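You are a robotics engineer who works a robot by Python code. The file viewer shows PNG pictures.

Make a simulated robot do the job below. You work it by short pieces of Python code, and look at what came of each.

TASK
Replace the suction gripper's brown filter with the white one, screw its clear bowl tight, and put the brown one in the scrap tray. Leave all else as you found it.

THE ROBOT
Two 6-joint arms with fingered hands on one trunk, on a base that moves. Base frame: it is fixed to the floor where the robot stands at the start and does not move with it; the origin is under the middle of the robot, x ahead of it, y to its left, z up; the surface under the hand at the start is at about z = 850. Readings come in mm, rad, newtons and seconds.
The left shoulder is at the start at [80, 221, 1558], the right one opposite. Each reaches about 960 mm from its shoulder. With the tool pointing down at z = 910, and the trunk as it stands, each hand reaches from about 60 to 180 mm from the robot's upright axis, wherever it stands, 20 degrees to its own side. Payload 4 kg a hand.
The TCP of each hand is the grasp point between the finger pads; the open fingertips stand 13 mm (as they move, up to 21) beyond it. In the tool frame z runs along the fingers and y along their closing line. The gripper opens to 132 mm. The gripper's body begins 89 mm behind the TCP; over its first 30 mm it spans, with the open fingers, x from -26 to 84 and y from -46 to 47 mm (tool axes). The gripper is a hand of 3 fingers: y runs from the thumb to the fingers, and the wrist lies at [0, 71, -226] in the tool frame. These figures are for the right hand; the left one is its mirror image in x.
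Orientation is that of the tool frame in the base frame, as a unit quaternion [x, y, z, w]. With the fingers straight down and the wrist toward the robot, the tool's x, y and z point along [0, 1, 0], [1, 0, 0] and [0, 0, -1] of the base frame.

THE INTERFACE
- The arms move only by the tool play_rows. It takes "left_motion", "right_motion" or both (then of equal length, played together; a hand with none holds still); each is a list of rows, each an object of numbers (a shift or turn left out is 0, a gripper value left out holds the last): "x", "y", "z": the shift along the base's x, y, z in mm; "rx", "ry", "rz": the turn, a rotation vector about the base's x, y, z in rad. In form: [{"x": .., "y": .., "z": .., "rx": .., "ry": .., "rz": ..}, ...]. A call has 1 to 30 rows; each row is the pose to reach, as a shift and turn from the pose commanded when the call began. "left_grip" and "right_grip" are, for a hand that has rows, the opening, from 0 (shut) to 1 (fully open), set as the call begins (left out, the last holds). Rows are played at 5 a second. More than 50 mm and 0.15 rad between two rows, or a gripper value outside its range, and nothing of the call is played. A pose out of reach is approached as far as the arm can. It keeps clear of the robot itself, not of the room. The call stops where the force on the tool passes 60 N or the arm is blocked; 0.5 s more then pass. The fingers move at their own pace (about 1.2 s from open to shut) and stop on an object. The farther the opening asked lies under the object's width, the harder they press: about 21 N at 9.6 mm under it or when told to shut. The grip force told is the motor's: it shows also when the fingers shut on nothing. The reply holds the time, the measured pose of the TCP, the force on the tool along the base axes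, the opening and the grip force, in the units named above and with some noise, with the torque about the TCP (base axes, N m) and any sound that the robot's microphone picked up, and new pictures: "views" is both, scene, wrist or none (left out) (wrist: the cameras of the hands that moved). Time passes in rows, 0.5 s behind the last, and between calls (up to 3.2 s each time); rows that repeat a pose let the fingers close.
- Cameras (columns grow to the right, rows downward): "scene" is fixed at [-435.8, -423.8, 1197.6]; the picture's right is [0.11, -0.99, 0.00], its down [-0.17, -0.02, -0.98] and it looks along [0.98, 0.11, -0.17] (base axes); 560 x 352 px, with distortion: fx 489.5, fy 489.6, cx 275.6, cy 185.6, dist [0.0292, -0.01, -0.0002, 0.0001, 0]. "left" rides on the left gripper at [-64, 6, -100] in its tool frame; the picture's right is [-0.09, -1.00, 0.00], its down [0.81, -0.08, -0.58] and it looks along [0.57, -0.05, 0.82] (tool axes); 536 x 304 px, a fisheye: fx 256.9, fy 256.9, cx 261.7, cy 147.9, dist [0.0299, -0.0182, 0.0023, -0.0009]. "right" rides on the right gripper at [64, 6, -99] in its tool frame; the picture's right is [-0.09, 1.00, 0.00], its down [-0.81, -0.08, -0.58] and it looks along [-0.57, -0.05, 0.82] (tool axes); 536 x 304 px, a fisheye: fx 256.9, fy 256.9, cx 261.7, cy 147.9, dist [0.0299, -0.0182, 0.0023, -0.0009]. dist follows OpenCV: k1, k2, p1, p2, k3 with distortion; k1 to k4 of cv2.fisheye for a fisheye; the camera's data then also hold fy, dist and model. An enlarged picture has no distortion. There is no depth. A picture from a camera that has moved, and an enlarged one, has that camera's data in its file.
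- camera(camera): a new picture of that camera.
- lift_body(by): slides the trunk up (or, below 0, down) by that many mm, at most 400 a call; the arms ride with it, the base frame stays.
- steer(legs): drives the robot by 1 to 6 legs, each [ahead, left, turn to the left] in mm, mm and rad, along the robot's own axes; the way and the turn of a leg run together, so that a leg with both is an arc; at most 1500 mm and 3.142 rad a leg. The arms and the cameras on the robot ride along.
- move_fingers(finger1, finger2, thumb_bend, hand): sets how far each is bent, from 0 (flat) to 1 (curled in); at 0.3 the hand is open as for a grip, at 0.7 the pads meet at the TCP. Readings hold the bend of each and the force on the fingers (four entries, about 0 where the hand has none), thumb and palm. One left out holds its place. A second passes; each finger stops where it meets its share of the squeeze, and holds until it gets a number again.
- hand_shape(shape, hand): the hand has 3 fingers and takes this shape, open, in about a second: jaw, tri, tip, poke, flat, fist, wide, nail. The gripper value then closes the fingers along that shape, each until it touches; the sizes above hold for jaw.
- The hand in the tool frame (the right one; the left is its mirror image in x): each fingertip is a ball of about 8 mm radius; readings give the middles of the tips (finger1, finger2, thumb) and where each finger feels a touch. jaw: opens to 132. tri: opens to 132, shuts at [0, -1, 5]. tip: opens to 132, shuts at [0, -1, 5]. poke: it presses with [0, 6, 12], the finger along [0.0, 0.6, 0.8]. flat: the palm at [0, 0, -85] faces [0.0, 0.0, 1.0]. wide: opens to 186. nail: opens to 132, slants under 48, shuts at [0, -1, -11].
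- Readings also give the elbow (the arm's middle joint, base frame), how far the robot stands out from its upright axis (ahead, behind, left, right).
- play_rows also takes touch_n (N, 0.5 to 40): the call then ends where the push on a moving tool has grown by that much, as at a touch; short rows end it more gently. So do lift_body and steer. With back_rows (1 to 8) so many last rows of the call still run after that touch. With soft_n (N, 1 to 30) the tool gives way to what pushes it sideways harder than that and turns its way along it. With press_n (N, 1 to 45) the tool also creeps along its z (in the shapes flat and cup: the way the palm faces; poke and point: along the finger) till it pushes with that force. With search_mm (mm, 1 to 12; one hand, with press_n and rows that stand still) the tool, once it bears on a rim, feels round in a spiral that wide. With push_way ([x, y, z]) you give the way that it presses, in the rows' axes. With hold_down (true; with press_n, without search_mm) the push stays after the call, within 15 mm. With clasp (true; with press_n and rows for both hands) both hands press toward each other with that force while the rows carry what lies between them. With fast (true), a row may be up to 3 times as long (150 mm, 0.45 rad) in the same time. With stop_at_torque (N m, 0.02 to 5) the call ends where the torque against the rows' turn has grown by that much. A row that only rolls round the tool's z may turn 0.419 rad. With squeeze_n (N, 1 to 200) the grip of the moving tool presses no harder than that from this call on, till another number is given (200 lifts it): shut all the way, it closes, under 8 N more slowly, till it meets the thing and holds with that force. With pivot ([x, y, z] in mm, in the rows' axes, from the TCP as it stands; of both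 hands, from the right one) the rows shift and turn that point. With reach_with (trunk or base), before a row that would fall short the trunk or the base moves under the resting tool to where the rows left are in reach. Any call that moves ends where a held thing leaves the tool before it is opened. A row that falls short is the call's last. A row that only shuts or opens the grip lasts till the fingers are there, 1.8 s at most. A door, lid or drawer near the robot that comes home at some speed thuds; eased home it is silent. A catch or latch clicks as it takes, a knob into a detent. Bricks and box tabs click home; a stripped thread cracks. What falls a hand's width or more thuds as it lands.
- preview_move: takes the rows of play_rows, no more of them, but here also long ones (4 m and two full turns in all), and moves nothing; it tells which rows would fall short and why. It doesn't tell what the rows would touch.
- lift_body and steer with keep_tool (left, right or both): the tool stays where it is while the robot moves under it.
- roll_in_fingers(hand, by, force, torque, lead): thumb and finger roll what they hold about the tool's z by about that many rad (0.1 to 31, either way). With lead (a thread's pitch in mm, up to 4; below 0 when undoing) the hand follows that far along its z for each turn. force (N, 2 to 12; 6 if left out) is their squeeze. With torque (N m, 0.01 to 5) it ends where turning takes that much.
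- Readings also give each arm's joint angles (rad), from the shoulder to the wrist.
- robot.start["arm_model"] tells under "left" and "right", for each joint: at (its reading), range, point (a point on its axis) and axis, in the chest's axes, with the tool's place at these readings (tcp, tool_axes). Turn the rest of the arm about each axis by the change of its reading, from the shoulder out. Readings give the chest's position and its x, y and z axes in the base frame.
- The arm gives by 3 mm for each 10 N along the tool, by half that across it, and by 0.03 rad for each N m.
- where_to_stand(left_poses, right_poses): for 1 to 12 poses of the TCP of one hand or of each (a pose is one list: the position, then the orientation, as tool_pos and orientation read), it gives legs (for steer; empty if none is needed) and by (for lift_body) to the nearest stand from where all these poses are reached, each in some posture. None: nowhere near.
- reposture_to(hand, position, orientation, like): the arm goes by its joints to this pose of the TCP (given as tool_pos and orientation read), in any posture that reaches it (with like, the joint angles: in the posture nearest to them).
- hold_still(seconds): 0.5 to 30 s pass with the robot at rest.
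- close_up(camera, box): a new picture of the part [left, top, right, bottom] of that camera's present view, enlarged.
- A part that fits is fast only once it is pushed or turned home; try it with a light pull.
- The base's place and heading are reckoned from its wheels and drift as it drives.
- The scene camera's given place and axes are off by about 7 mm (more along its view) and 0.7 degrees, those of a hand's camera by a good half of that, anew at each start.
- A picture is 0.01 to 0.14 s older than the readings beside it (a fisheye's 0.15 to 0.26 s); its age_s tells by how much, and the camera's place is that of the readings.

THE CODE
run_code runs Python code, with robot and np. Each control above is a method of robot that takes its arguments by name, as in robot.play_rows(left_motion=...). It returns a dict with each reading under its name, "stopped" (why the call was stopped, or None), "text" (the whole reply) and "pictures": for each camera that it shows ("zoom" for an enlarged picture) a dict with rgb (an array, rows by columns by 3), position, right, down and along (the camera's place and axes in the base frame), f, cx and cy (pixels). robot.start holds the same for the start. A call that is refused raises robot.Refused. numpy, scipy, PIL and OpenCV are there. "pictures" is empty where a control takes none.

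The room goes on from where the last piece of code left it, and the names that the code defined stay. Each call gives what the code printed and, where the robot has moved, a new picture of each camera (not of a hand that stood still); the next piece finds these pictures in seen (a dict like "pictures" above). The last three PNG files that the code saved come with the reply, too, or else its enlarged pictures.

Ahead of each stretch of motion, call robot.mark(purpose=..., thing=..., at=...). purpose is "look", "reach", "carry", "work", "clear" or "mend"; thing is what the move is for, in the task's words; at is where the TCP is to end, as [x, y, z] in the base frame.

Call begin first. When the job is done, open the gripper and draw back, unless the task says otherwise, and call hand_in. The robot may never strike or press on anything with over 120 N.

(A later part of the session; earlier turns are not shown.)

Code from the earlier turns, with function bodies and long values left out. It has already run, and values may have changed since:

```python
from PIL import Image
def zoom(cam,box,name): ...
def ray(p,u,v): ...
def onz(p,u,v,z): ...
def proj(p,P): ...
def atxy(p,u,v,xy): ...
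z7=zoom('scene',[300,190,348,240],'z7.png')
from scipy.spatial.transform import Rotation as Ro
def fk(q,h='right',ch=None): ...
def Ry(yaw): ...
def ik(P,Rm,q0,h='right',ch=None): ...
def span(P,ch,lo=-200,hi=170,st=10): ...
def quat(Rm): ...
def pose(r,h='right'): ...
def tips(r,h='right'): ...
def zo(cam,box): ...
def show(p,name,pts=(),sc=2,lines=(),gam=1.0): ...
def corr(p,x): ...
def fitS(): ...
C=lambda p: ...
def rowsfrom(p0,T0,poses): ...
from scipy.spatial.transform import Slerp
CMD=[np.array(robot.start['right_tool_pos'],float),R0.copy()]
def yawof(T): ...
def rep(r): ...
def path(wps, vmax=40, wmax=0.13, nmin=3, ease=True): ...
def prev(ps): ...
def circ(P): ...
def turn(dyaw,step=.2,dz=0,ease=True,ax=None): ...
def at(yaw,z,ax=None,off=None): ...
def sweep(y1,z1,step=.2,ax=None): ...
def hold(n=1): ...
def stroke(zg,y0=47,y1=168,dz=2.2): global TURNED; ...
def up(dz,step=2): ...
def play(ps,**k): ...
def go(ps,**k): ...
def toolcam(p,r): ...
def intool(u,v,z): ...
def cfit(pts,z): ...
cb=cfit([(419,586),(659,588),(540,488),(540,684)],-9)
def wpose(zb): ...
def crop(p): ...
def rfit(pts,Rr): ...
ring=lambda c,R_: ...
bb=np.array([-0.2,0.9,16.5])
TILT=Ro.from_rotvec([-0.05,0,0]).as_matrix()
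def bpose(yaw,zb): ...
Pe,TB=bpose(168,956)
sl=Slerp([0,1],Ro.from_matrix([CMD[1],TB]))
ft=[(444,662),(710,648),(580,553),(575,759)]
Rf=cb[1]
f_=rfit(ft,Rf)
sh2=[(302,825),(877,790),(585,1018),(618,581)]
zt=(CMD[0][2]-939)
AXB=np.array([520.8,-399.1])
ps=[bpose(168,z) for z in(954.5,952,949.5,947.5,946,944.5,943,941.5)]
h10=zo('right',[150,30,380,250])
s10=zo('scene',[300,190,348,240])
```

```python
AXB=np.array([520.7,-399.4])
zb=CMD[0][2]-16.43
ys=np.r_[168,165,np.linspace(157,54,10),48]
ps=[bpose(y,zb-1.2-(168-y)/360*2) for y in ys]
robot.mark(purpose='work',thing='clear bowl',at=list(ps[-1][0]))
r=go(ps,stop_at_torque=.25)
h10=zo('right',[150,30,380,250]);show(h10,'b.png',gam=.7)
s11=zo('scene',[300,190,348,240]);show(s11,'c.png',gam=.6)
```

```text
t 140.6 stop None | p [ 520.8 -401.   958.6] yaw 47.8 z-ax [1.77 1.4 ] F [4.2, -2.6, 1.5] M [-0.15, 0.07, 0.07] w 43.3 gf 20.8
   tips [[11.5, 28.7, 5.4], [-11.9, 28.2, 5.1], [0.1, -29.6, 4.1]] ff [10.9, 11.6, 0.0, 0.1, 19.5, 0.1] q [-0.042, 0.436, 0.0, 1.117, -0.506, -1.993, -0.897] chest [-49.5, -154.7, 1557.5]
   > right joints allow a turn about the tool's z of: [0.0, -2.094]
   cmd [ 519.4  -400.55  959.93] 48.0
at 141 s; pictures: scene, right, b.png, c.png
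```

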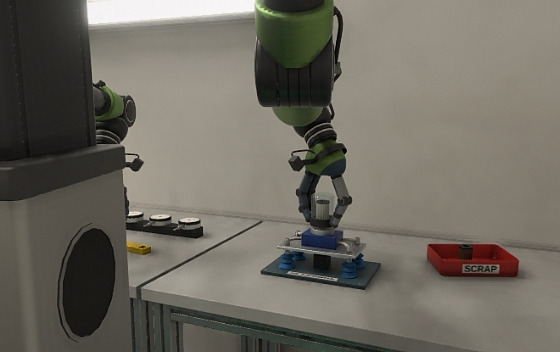

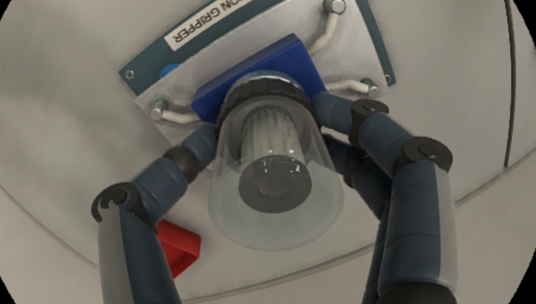

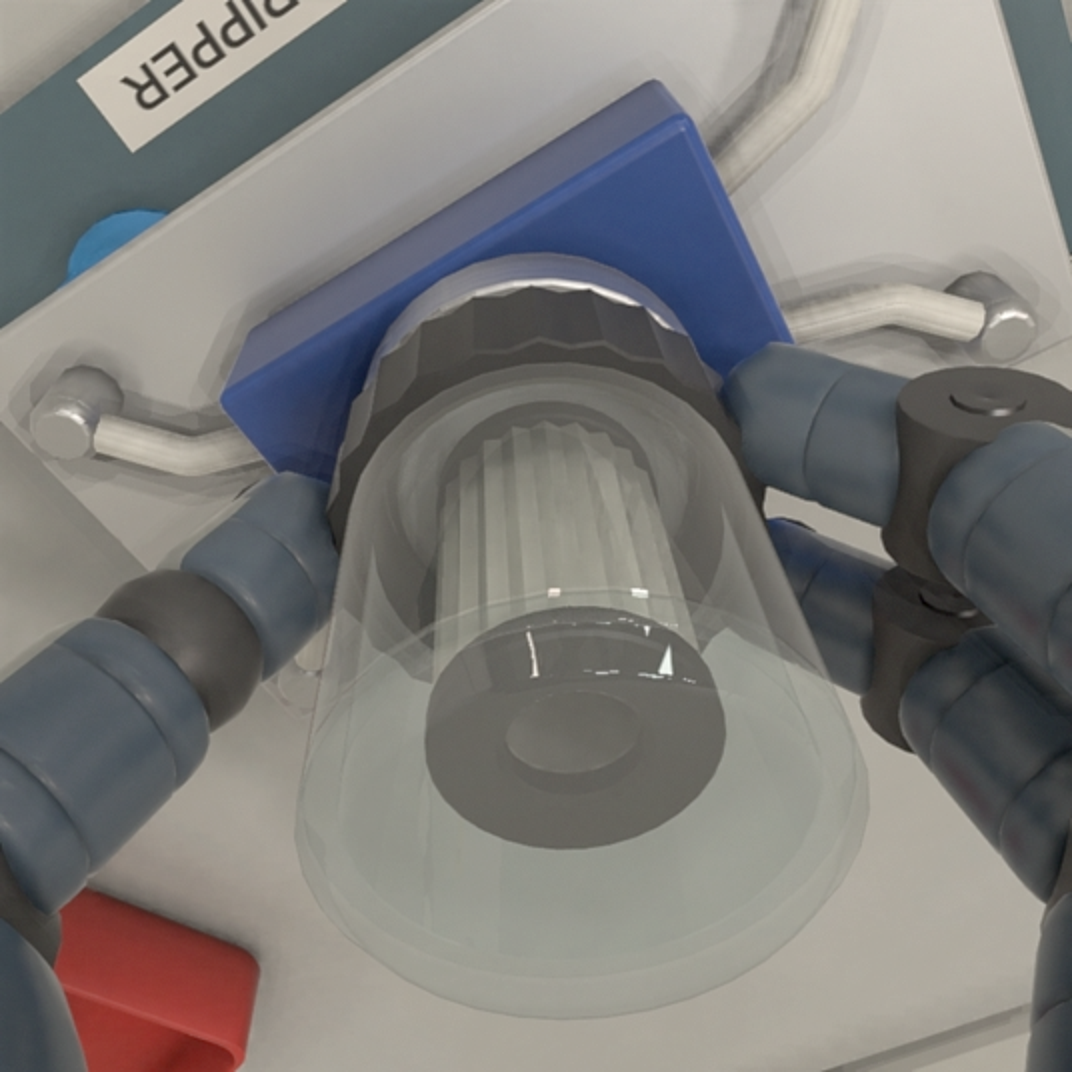

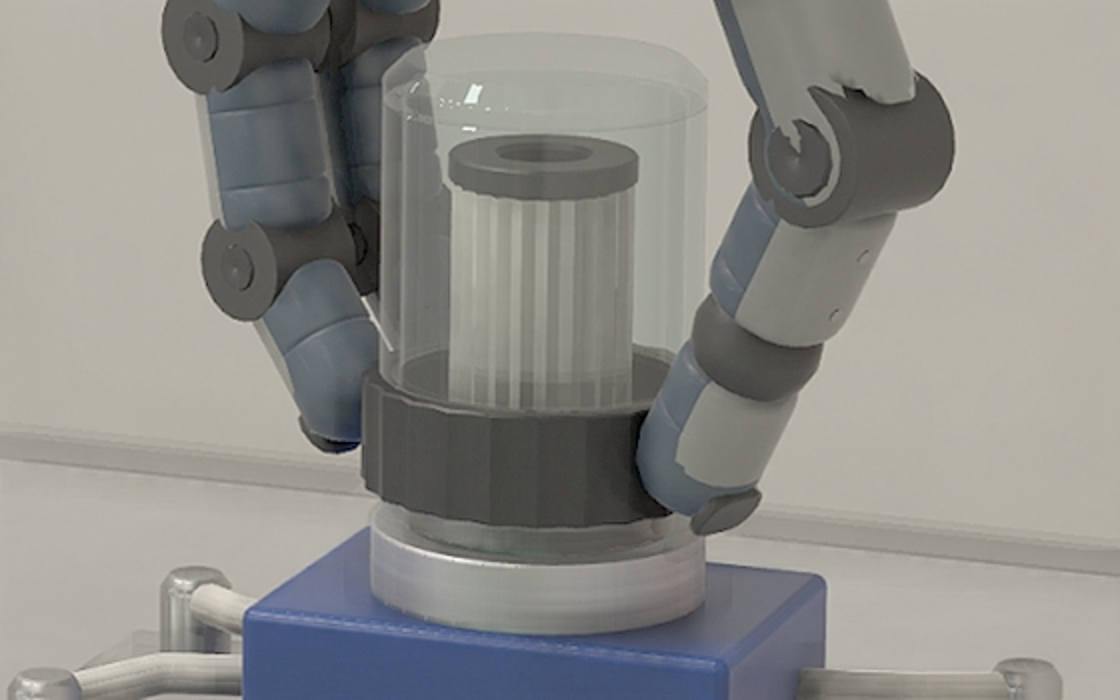

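```python
AX=np.array([521.0,-399.8]);OFF=np.array([0.2,-2.0]);DONE=120
def cwstroke(zg,y0=168,y1=47,tq=.3,first=False,step=.22):
    global DONE
    robot.mark(purpose='work',thing='clear bowl',at=list(at(y1,zg-1)[0]))
    if first:
        pre=hold()+[at(54,zg+.3)];keep=list(CMD);CMD[0],CMD[1]=pre[-1];ps=pre+sweep(y0,zg,.33);CMD[0],CMD[1]=keep
    else: ps=hold()+sweep(y0,zg,.33)
    r=play(ps,right_grip=.5)
    if r['stopped']: return r
    r=play(hold()+sweep(y1,zg-(y0-y1)/180-.4,step),right_grip=0,stop_at_torque=tq)
    DONE+=y0-yawof(pose(r)[1]);print('done',DONE);return r
zg=959.3
for k in range(3):
    r=cwstroke(zg,first=(k==0));zg-=.67
    if r['stopped']: break
s11=zo('scene',[300,190,348,240]);show(s11,'c.png',gam=.6)
```

```text
t 144.8 stop None | p [ 518.1 -400.1  959.6] yaw 168.1 z-ax [ 0.16 -0.02] F [0.3, 0.7, 0.8] M [0.0, 0.02, -0.04] w 65.0 gf 0.1
   tips [[11.8, 41.2, 4.7], [-12.0, 41.0, 4.8], [-0.6, -42.2, 3.1]] ff [0.0, 0.0, 0.0, 0.0, 0.1, 0.1] q [0.021, 0.108, 0.0, 1.564, -0.143, -0.983, -2.92] chest [-50.8, -155.1, 1557.7]
   > right joints allow a turn about the tool's z of: [2.094, 0.0]
   cmd [ 519.09 -399.19  959.3 ] 168.0
t 148.7 stop None | p [ 523.3 -398.2  958.7] yaw 47.1 z-ax [ 0.17 -0.19] F [0.1, -0.6, 1.0] M [0.01, -0.03, 0.05] w 43.3 gf 21.2
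   tips [[12.2, 25.0, 5.0], [-12.7, 25.1, 5.3], [-0.2, -33.7, 3.0]] ff [10.9, 10.2, 0.1, 0.0, 20.3, 0.0] q [-0.056, 0.473, 0.0, 1.044, -0.517, -1.998, -0.866] chest [-50.5, -154.9, 1557.7]
   > right joints allow a turn about the tool's z of: [0.0, -2.094]
   cmd [ 522.51 -398.47  958.23] 47.0
done 240.9221779003562
t 151.9 stop None | p [ 518.9 -399.1  958.5] yaw 168.0 z-ax [0.09 0.07] F [0.1, -0.5, -0.4] M [-0.02, 0.01, 0.0] w 65.4 gf 0.1
   tips [[11.8, 40.9, 4.8], [-11.7, 40.7, 6.3], [0.0, -42.4, 4.0]] ff [0.0, 0.0, 0.0, 0.0, 0.0, 0.0] q [0.021, 0.11, 0.0, 1.56, -0.143, -0.979, -2.916] chest [-50.8, -154.9, 1557.7]
   > right joints allow a turn about the tool's z of: [2.094, 0.0]
   cmd [ 519.09 -399.19  958.63] 168.0
t 156.2 stop None | p [ 523.3 -399.3  956.2] yaw 46.7 z-ax [-0.19 -0.17] F [3.6, -2.7, 1.6] M [0.03, -0.13, 0.07] w 42.5 gf 21.1
   tips [[12.2, 26.8, 5.6], [-11.9, 24.9, 4.8], [-0.1, -33.1, 3.1]] ff [10.5, 11.3, 0.0, 0.0, 20.1, 0.0] q [-0.054, 0.476, 0.0, 1.037, -0.515, -2.004, -0.862] chest [-50.7, -155.2, 1557.8]
   > right joints allow a turn about the tool's z of: [0.0, -2.094]
   cmd [ 522.51 -398.47  957.56] 47.0
done 362.2482088047466
t 160.0 stop None | p [ 519.1 -399.1  957.2] yaw 168.2 z-ax [-0.25 -0.06] F [-0.2, 0.2, -0.3] M [0.02, -0.03, -0.01] w 66.3 gf 0.0
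   tips [[11.7, 40.6, 5.1], [-12.2, 41.6, 4.8], [0.0, -42.0, 3.7]] ff [0.0, 0.1, 0.0, 0.1, 0.0, 0.0] q [0.019, 0.112, 0.0, 1.555, -0.143, -0.981, -2.918] chest [-52.3, -154.1, 1558.1]
   > right joints allow a turn about the tool's z of: [2.094, 0.0]
   cmd [ 519.09 -399.19  957.96] 168.0
t 164.3 stop None | p [ 522.6 -399.3  956.6] yaw 46.9 z-ax [-0.02 -0.36] F [3.4, -2.3, 0.1] M [0.08, -0.07, 0.04] w 43.0 gf 21.1
   tips [[11.9, 25.7, 5.1], [-11.9, 25.3, 4.6], [-0.3, -33.1, 2.9]] ff [11.3, 11.4, 0.0, 0.0, 19.9, 0.1] q [-0.056, 0.475, 0.0, 1.037, -0.518, -2.0, -0.86] chest [-50.8, -154.1, 1558.0]
   > right joints allow a turn about the tool's z of: [0.0, -2.094]
   cmd [ 522.51 -398.47  956.89] 47.0
done 483.31950293541604
at 164 s; pictures: scene, right, c.png
```

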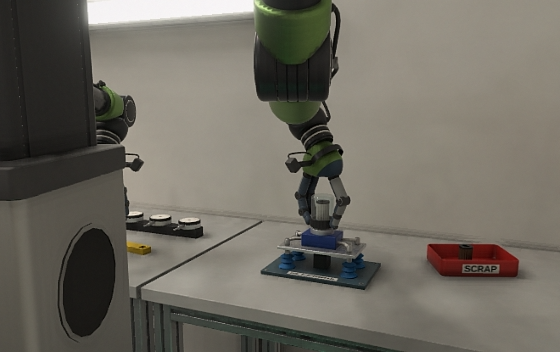

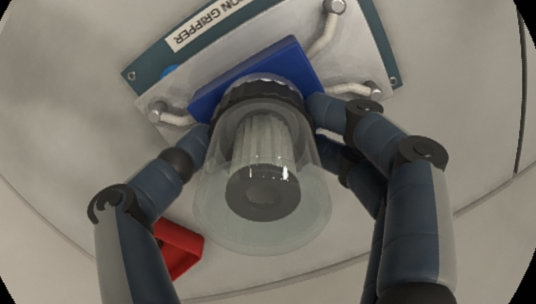

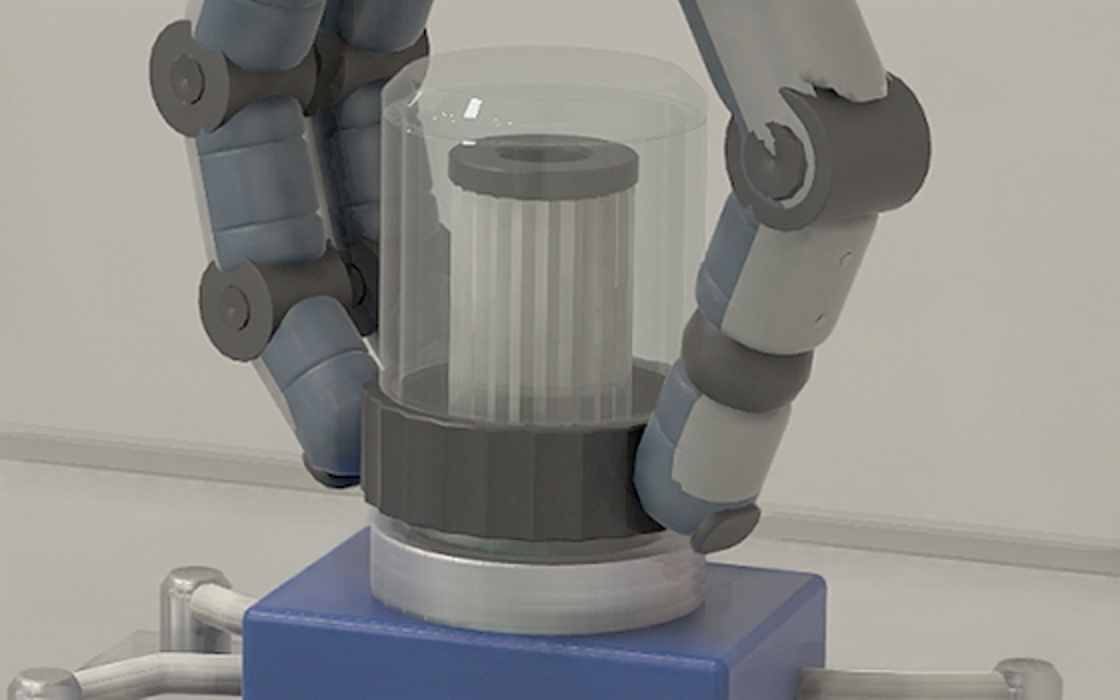

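```python
AX=np.array([521.2,-400.0])
for k in range(4):
    r=cwstroke(zg,y1=46);zg-=.67
    if r['stopped']: break
s11=zo('scene',[300,190,348,240]);show(s11,'c.png',gam=.6)
h11=zo('right',[150,30,380,250]);show(h11,'b.png',gam=.7)
```

```text
t 168.4 stop None | p [ 520.7 -399.1  957.1] yaw 168.1 z-ax [ 0.16 -0.02] F [0.6, 0.0, -0.1] M [-0.04, 0.01, 0.03] w 65.9 gf 0.1
   tips [[11.3, 41.2, 4.8], [-11.6, 41.5, 5.3], [-0.1, -41.7, 3.9]] ff [0.0, 0.0, 0.1, 0.0, 0.1, 0.1] q [0.021, 0.112, 0.0, 1.555, -0.143, -0.976, -2.918] chest [-51.4, -155.0, 1557.1]
   > right joints allow a turn about the tool's z of: [2.094, 0.0]
   cmd [ 519.29 -399.39  957.29] 168.0
t 172.1 stop None | p [ 523.6 -399.8  955.7] yaw 45.8 z-ax [ 0.02 -0.26] F [-3.0, -0.5, -0.1] M [0.04, -0.02, 0.02] w 43.6 gf 21.5
   tips [[12.9, 25.8, 5.2], [-10.9, 26.5, 4.9], [0.3, -32.5, 2.9]] ff [10.4, 9.4, 0.0, 0.1, 21.2, 0.0] q [-0.052, 0.48, 0.0, 1.025, -0.508, -2.002, -0.845] chest [-51.3, -155.4, 1557.1]
   > right joints allow a turn about the tool's z of: [0.0, -2.094]
   cmd [ 522.73 -398.7   956.21] 46.0
done 605.4756701765368
t 175.2 stop None | p [ 520.2 -399.4  956.5] yaw 168.0 z-ax [0.09 0.07] F [1.0, -0.5, -0.4] M [-0.03, -0.01, 0.03] w 65.5 gf 0.0
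   tips [[11.8, 40.4, 5.5], [-11.9, 40.4, 4.9], [0.0, -42.9, 3.5]] ff [0.0, 0.0, 0.0, 0.0, 0.0, 0.0] q [0.019, 0.11, 0.0, 1.555, -0.143, -0.976, -2.915] chest [-51.5, -155.1, 1557.1]
   > right joints allow a turn about the tool's z of: [2.094, 0.0]
   cmd [ 519.29 -399.39  956.62] 168.0
t 179.4 stop None | p [ 523.  -399.2  956.3] yaw 45.8 z-ax [-0.04 -0.11] F [2.6, -1.6, 0.2] M [0.0, -0.01, 0.03] w 42.8 gf 21.3
   tips [[12.3, 26.2, 5.8], [-11.7, 26.1, 5.2], [0.2, -32.7, 2.9]] ff [10.8, 11.0, 0.1, 0.0, 19.7, 0.1] q [-0.051, 0.476, 0.0, 1.033, -0.504, -2.004, -0.843] chest [-49.6, -154.1, 1558.3]
   > right joints allow a turn about the tool's z of: [0.0, -2.094]
   cmd [ 522.73 -398.7   955.54] 46.0
done 727.6746894336075
t 182.6 stop None | p [ 520.2 -399.3  956.4] yaw 168.1 z-ax [0.19 0.31] F [0.5, -0.1, -0.4] M [0.01, -0.03, 0.01] w 66.1 gf 0.0
   tips [[11.5, 41.1, 4.8], [-11.8, 40.7, 4.6], [0.6, -42.2, 4.2]] ff [0.0, 0.1, 0.0, 0.1, 0.0, 0.1] q [0.021, 0.112, 0.0, 1.548, -0.141, -0.969, -2.918] chest [-51.9, -154.0, 1558.6]
   > right joints allow a turn about the tool's z of: [2.094, 0.0]
   cmd [ 519.29 -399.39  955.95] 168.0
t 186.8 stop None | p [ 522.8 -400.8  954.4] yaw 46.0 z-ax [ 0.23 -0.34] F [-0.1, -2.2, 0.0] M [0.1, -0.07, 0.05] w 42.0 gf 21.0
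   tips [[11.2, 26.6, 5.4], [-11.8, 26.6, 5.2], [0.7, -32.2, 4.2]] ff [10.6, 10.8, 0.1, 0.0, 21.5, 0.0] q [-0.052, 0.475, 0.0, 1.03, -0.508, -1.997, -0.845] chest [-51.8, -155.5, 1559.1]
   > right joints allow a turn about the tool's z of: [0.0, -2.094]
   cmd [ 522.73 -398.7   954.87] 46.0
done 849.7246762951811
t 189.9 stop None | p [ 521.  -399.5  954.6] yaw 168.0 z-ax [0.2  0.31] F [-1.3, -0.8, 0.4] M [-0.02, 0.0, -0.01] w 65.7 gf 0.1
   tips [[12.5, 39.2, 4.8], [-11.8, 40.7, 6.1], [-0.5, -42.3, 4.1]] ff [0.1, 0.0, 0.0, 0.1, 0.2, 0.0] q [0.021, 0.11, 0.0, 1.55, -0.141, -0.967, -2.915] chest [-51.6, -154.7, 1557.7]
   > right joints allow a turn about the tool's z of: [2.094, 0.0]
   cmd [ 519.29 -399.39  955.28] 168.0
t 194.1 stop None | p [ 523.4 -398.7  953.1] yaw 45.8 z-ax [ 0.21 -0.09] F [3.0, -2.6, 0.0] M [0.03, -0.01, 0.05] w 42.8 gf 20.9
   tips [[12.5, 26.3, 5.6], [-11.8, 25.7, 5.1], [-0.3, -32.6, 2.8]] ff [11.2, 11.6, 0.0, 0.0, 19.9, 0.0] q [-0.052, 0.476, 0.0, 1.028, -0.504, -1.998, -0.843] chest [-50.6, -153.7, 1558.4]
   > right joints allow a turn about the tool's z of: [0.0, -2.094]
   cmd [ 522.73 -398.7   954.2 ] 46.0
done 971.9234956037097
at 194 s; pictures: scene, c.png, b.png
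```

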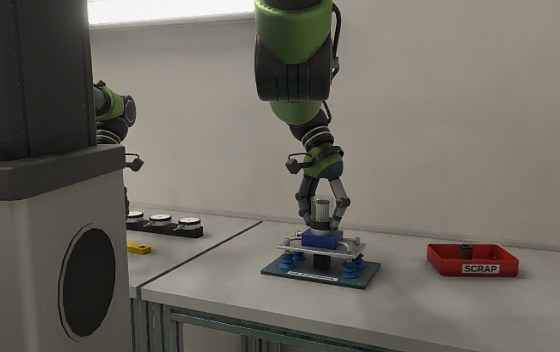

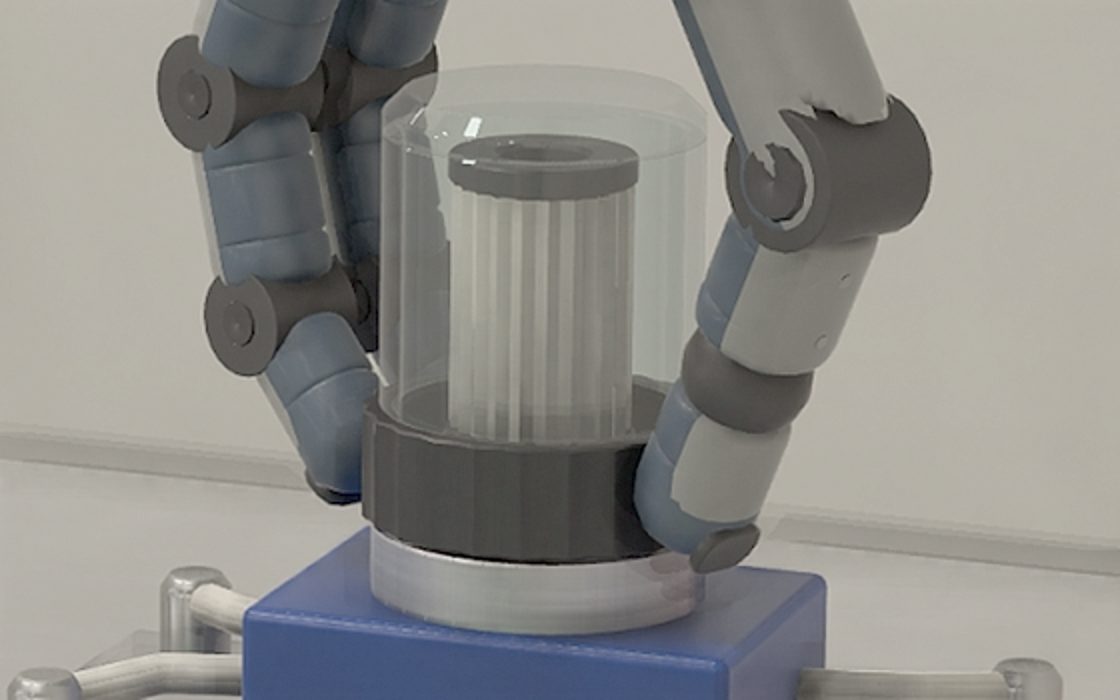

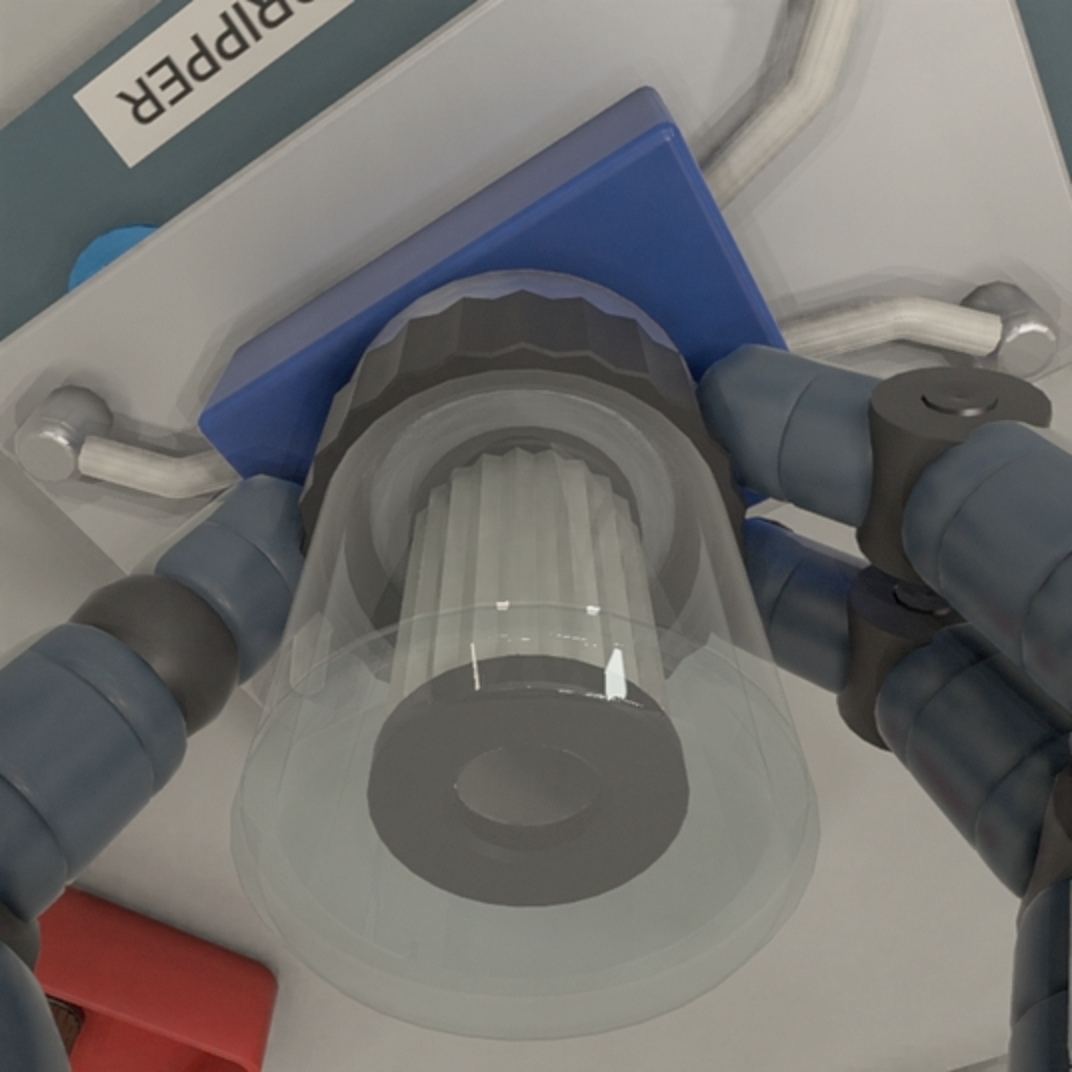

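```python
zg=954.0
robot.mark(purpose='work',thing='clear bowl',at=list(at(58,zg-.8)[0]))
r=play(hold()+sweep(168,zg,.33),right_grip=.5)
ys=[162,150,138,126,114,103,94,87,81,76,72,68,65,62,59,56,53,50,47]
r=play(hold()+[at(y,zg-.3-(168-y)/180) for y in ys],right_grip=0,stop_at_torque=.38)
print('done',DONE+168-yawof(pose(r)[1]),r.get('right_touch'))
s12=zo('scene',[300,190,348,240]);show(s12,'c.png',gam=.6)
h12=zo('right',[150,30,380,250]);show(h12,'b.png',gam=.7)
```

```text
t 197.2 stop None | p [ 520.2 -397.9  952.3] yaw 168.0 z-ax [ 0.16 -0.02] F [0.6, 0.1, 0.4] M [-0.01, 0.0, -0.02] w 66.7 gf 0.1
   tips [[11.6, 41.0, 4.9], [-11.9, 41.7, 4.9], [-0.1, -42.6, 4.2]] ff [0.0, 0.0, 0.0, 0.0, 0.0, 0.0] q [0.019, 0.11, 0.0, 1.543, -0.147, -0.965, -2.913] chest [-51.2, -154.7, 1558.5]
   > right joints allow a turn about the tool's z of: [2.094, 0.0]
   cmd [ 519.29 -399.39  954.  ] 168.0
t 204.8 stop stopped in row 20 (right hand): the torque grew by the amount asked; the commanded pose is now the measured one | p [ 521.3 -400.6  950.8] yaw 49.1 z-ax [ 0.11 -0.04] F [-1.3, -0.9, 0.1] M [0.07, -0.04, 0.25] w 42.2 gf 20.9
   tips [[11.5, 26.2, 5.7], [-12.6, 25.7, 4.8], [-0.4, -31.9, 4.6]] ff [12.7, 9.1, 0.0, 0.0, 20.0, 0.0] q [-0.056, 0.473, 0.0, 1.028, -0.527, -1.97, -0.892] chest [-51.0, -154.4, 1558.5]
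   > right joints allow a turn about the tool's z of: [0.0, -2.094]
   > stopped in row 20 (right hand): the torque grew by the amount asked; the commanded pose is now the measured one
   cmd [ 522.66 -398.62  953.04] 49.2
done 1090.7806924094923 [[8.8, 21.3, 5.0], [-8.6, 22.1, 5.8], [0.0, -26.6, 4.6]]
at 205 s; pictures: scene, right, c.png, b.png
```

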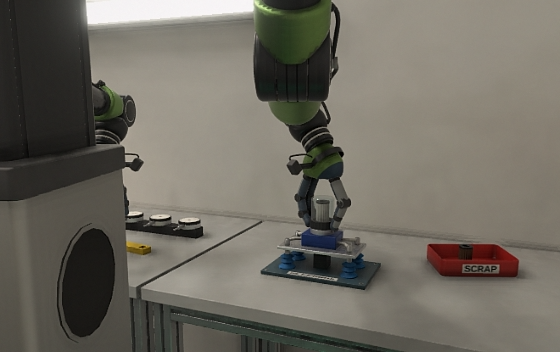

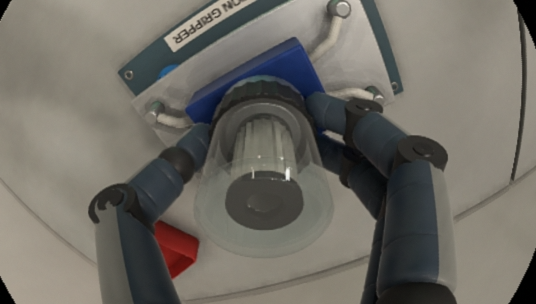

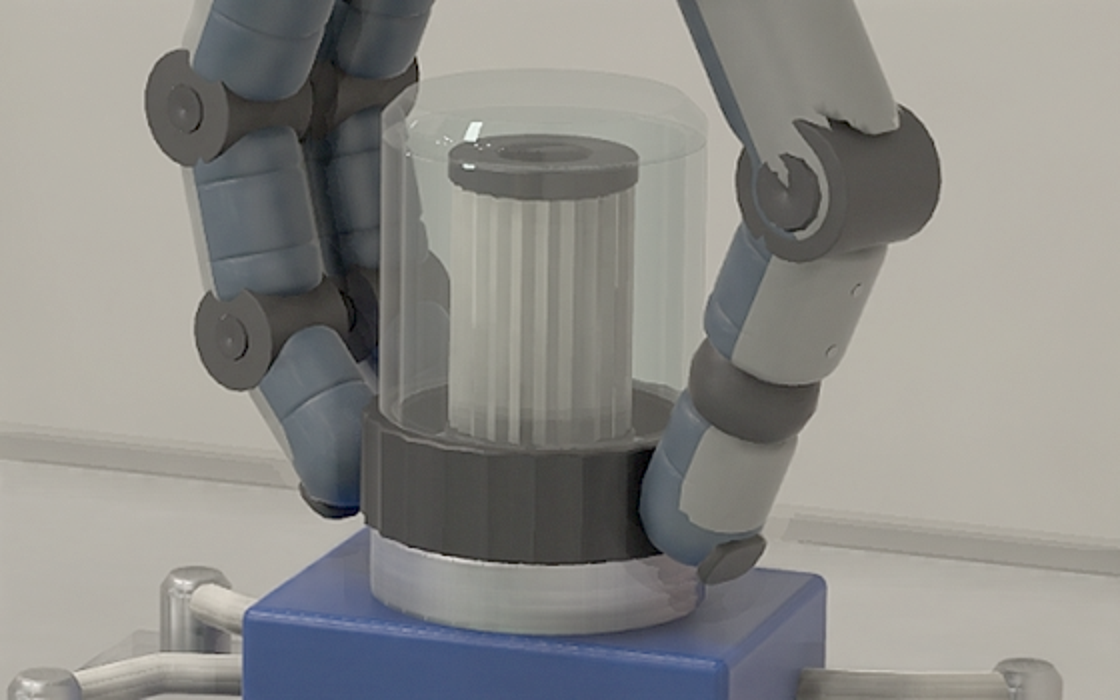

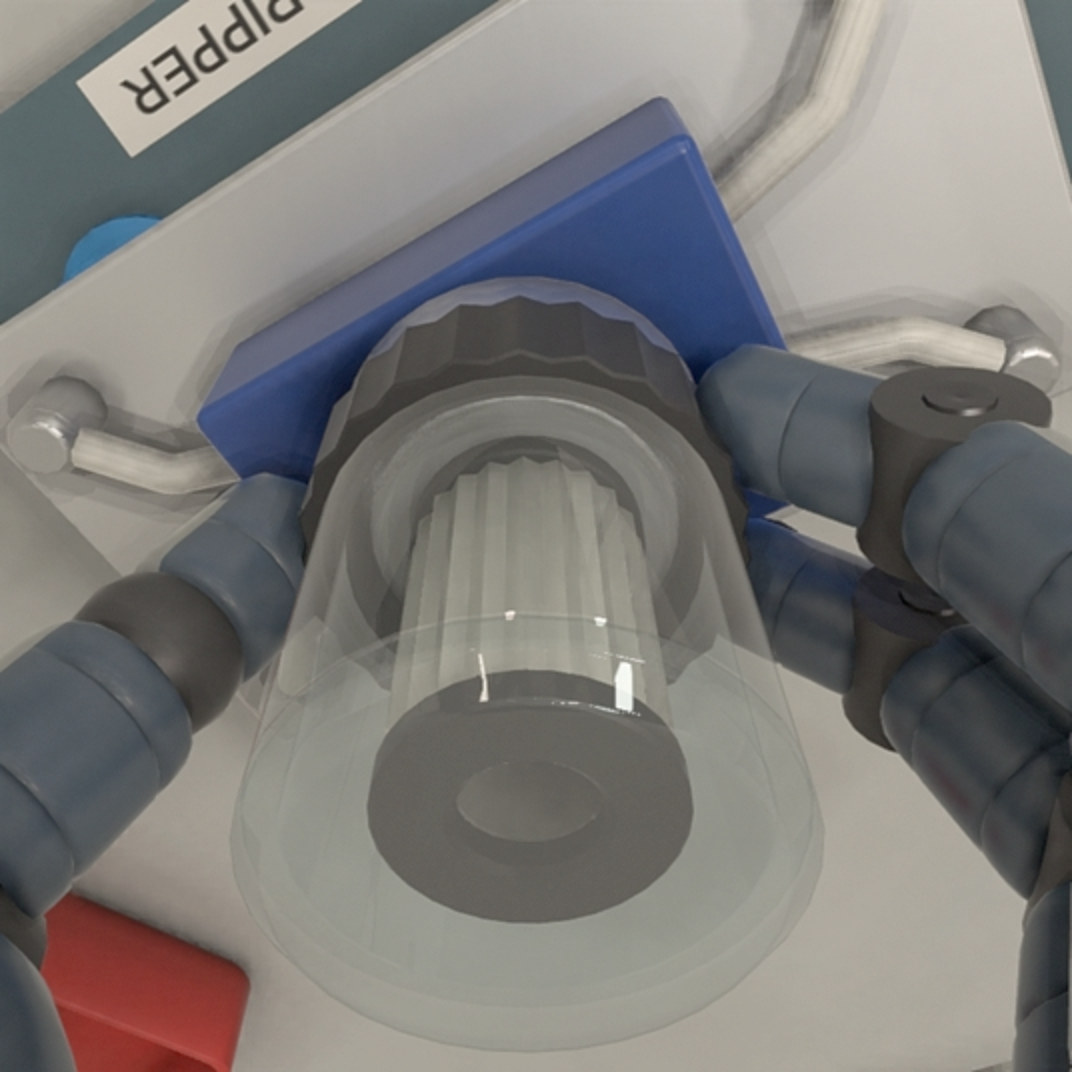

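```python
z=CMD[0][2]
r=go([at(y,z) for y in(48,47,46,45,44,43,42)],stop_at_torque=.32)
print(r.get('right_touch'))
s13=zo('scene',[300,190,348,240]);show(s13,'c.png',gam=.6)
h13=zo('right',[150,30,380,250]);show(h13,'b.png',gam=.7)
def crop(p): return Image.fromarray((255*(p['rgb'][205:295,170:370]/255.)**.5).astype(np.uint8)).resize((800,360),Image.BICUBIC)
im=Image.new('RGB',(800,1080))
for i,p in enumerate([z7,s12,s13]): im.paste(crop(p),(0,360*i))
im.save('a.png')
```

```text
t 206.0 stop stopped in row 4 (right hand): the torque grew by the amount asked; the commanded pose is now the measured one | p [ 521.3 -400.6  950.8] yaw 47.8 z-ax [-0.17  0.19] F [-1.4, -0.9, 0.9] M [0.05, -0.02, 0.37] w 42.1 gf 20.9
   tips [[11.5, 26.2, 5.7], [-12.6, 25.7, 4.8], [-0.4, -31.9, 4.6]] ff [13.7, 8.8, 0.0, 0.0, 20.1, 0.1] q [-0.052, 0.48, 0.0, 1.016, -0.513, -1.979, -0.873] chest [-50.9, -154.5, 1558.5]
   > right joints allow a turn about the tool's z of: [0.0, -2.094]
   > stopped in row 4 (right hand): the torque grew by the amount asked; the commanded pose is now the measured one
   cmd [ 522.69 -398.65  953.04] 47.8
[[9.2, 21.5, 4.9], [-8.5, 21.3, 5.3], [-0.5, -26.9, 3.8]]
at 206 s; pictures: scene, c.png, b.png, a.png
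```

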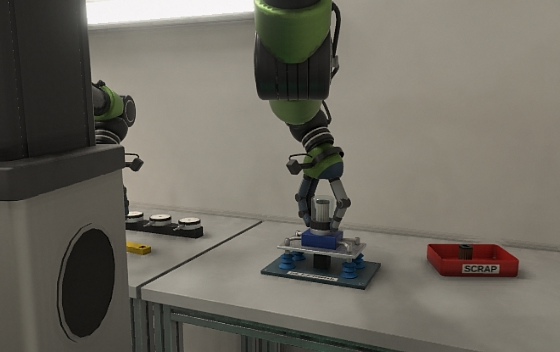

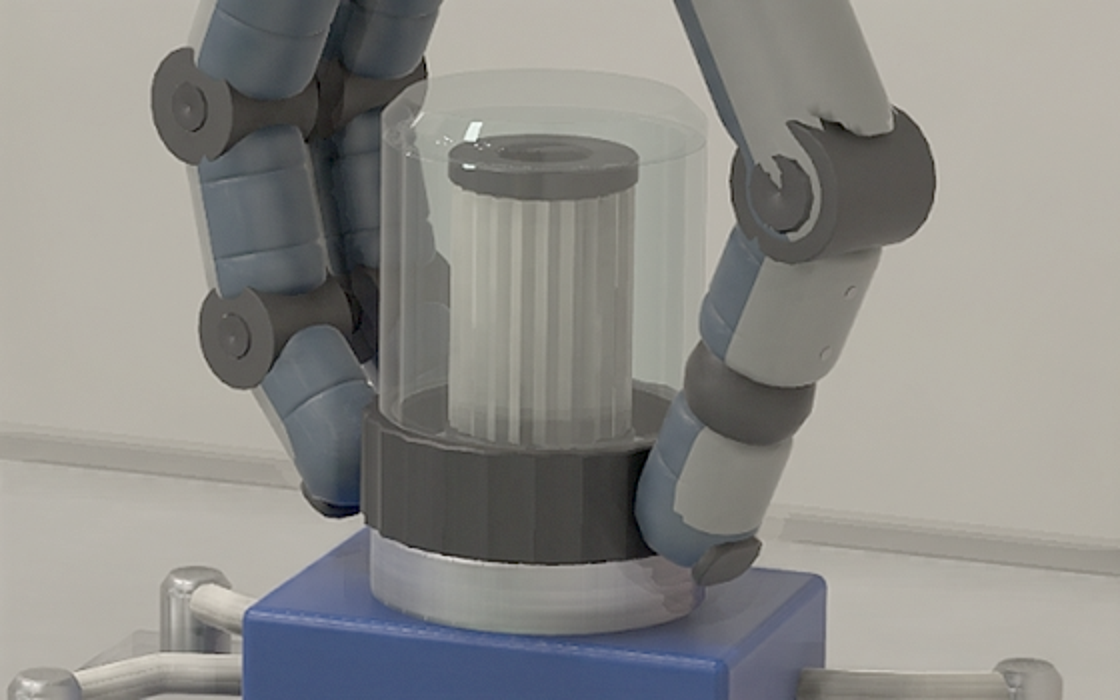

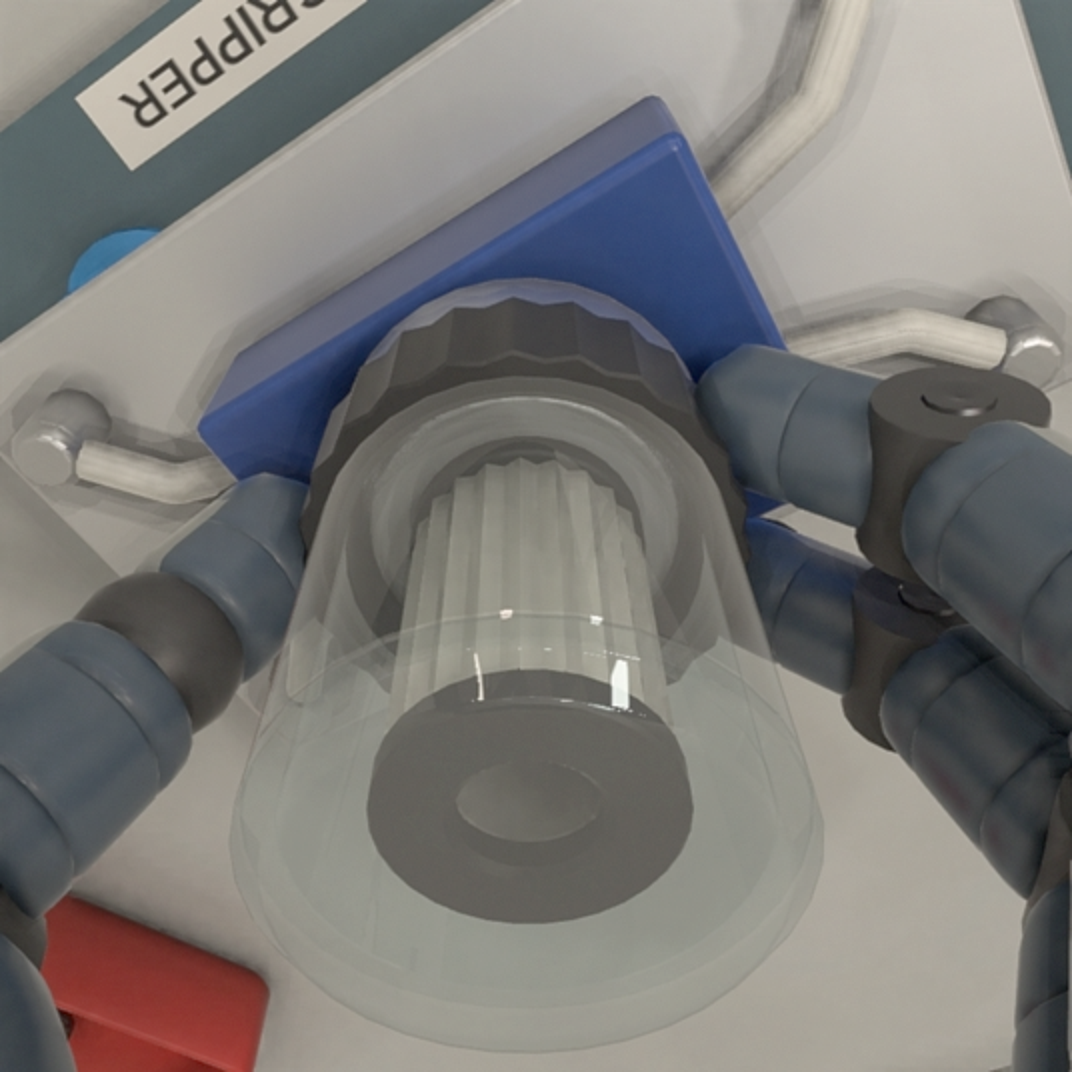

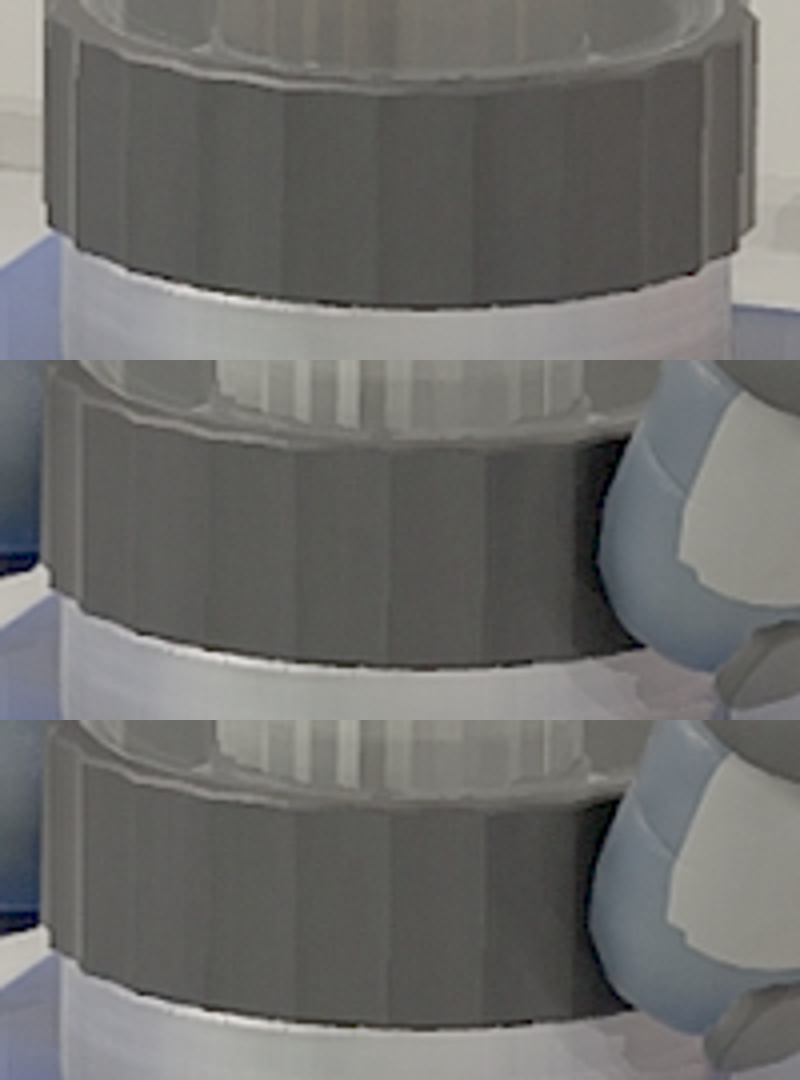

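```python
robot.mark(purpose='clear',thing='clear bowl',at=[430,-420,1065])
ps=hold()+path([(522,-399,990,62),(518,-400,1030,78),(480,-410,1060,92),(430,-420,1065,100)],vmax=30,wmax=.12)
r=go(ps,right_grip=1.0)
f1=zo('scene',[250,180,390,300]);f2=zo('scene',[300,190,348,240]);f3=zo('scene',[410,200,550,300])
show(f1,'a.png',gam=.7);show(f2,'b.png',gam=.6);show(f3,'c.png',gam=.7)
print(r['left_tool_pos'],r['left_force'])
L=robot.camera(camera='left')
```

```text
t 210.3 stop None | p [ 429.5 -419.3 1064.4] yaw 99.3 z-ax [-0.24  0.1 ] F [0.1, -0.7, -0.4] M [-0.02, -0.01, 0.0] w 131.8 gf 0.0
   tips [[11.5, 73.5, 4.9], [-11.9, 73.9, 4.3], [0.4, -74.8, 4.1]] ff [0.0, 0.0, 0.0, 0.1, 0.0, 0.0] q [-0.066, 0.068, 0.0, 1.922, -0.721, -1.829, -1.92] chest [-51.7, -154.6, 1558.5]
   > right joints allow a turn about the tool's z of: [0.175, -1.047]
   cmd [ 430. -420. 1065.] 100.0
[545.5, 65.8, 943.5] [0.6, 0.4, -0.1]
at 210 s; pictures: scene, right, a.png, b.png, c.png
```

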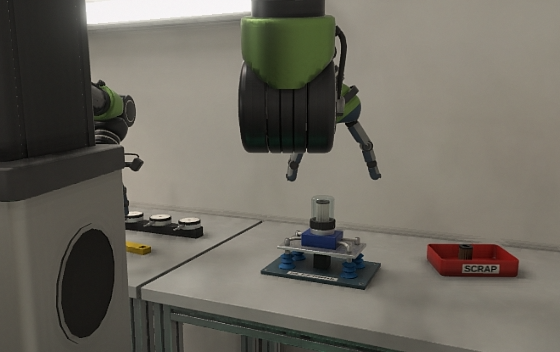

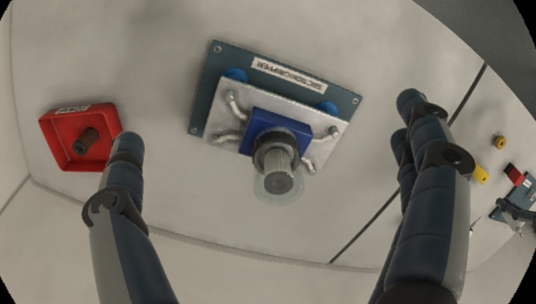

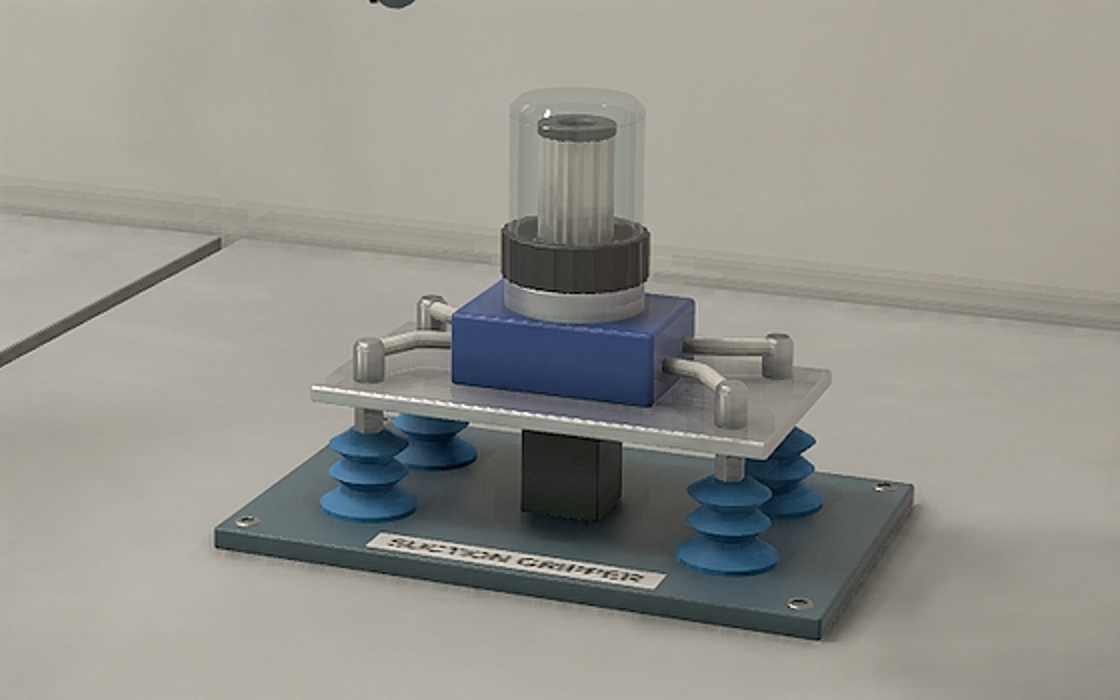

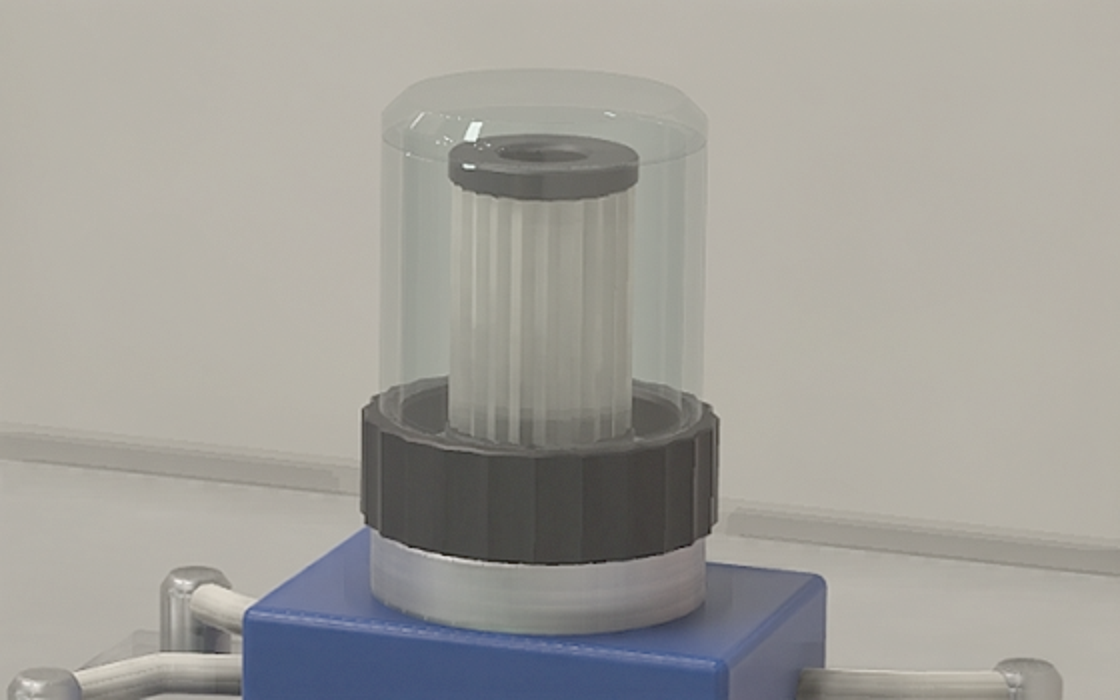

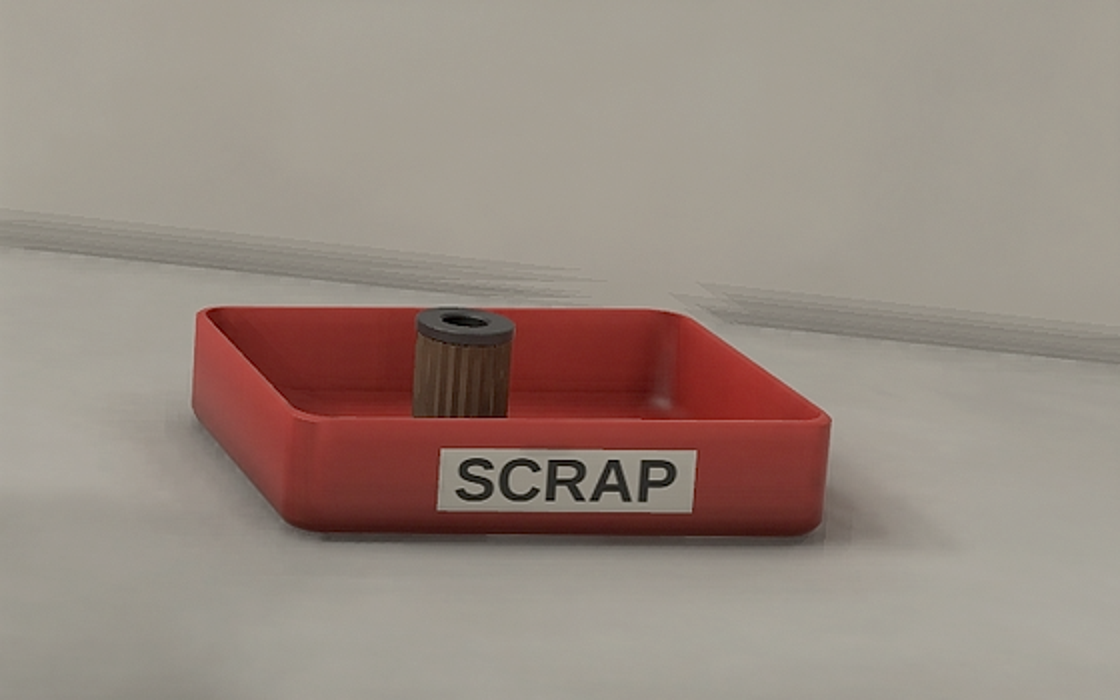

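Request:
hand_in()

```text
Handed in.
```

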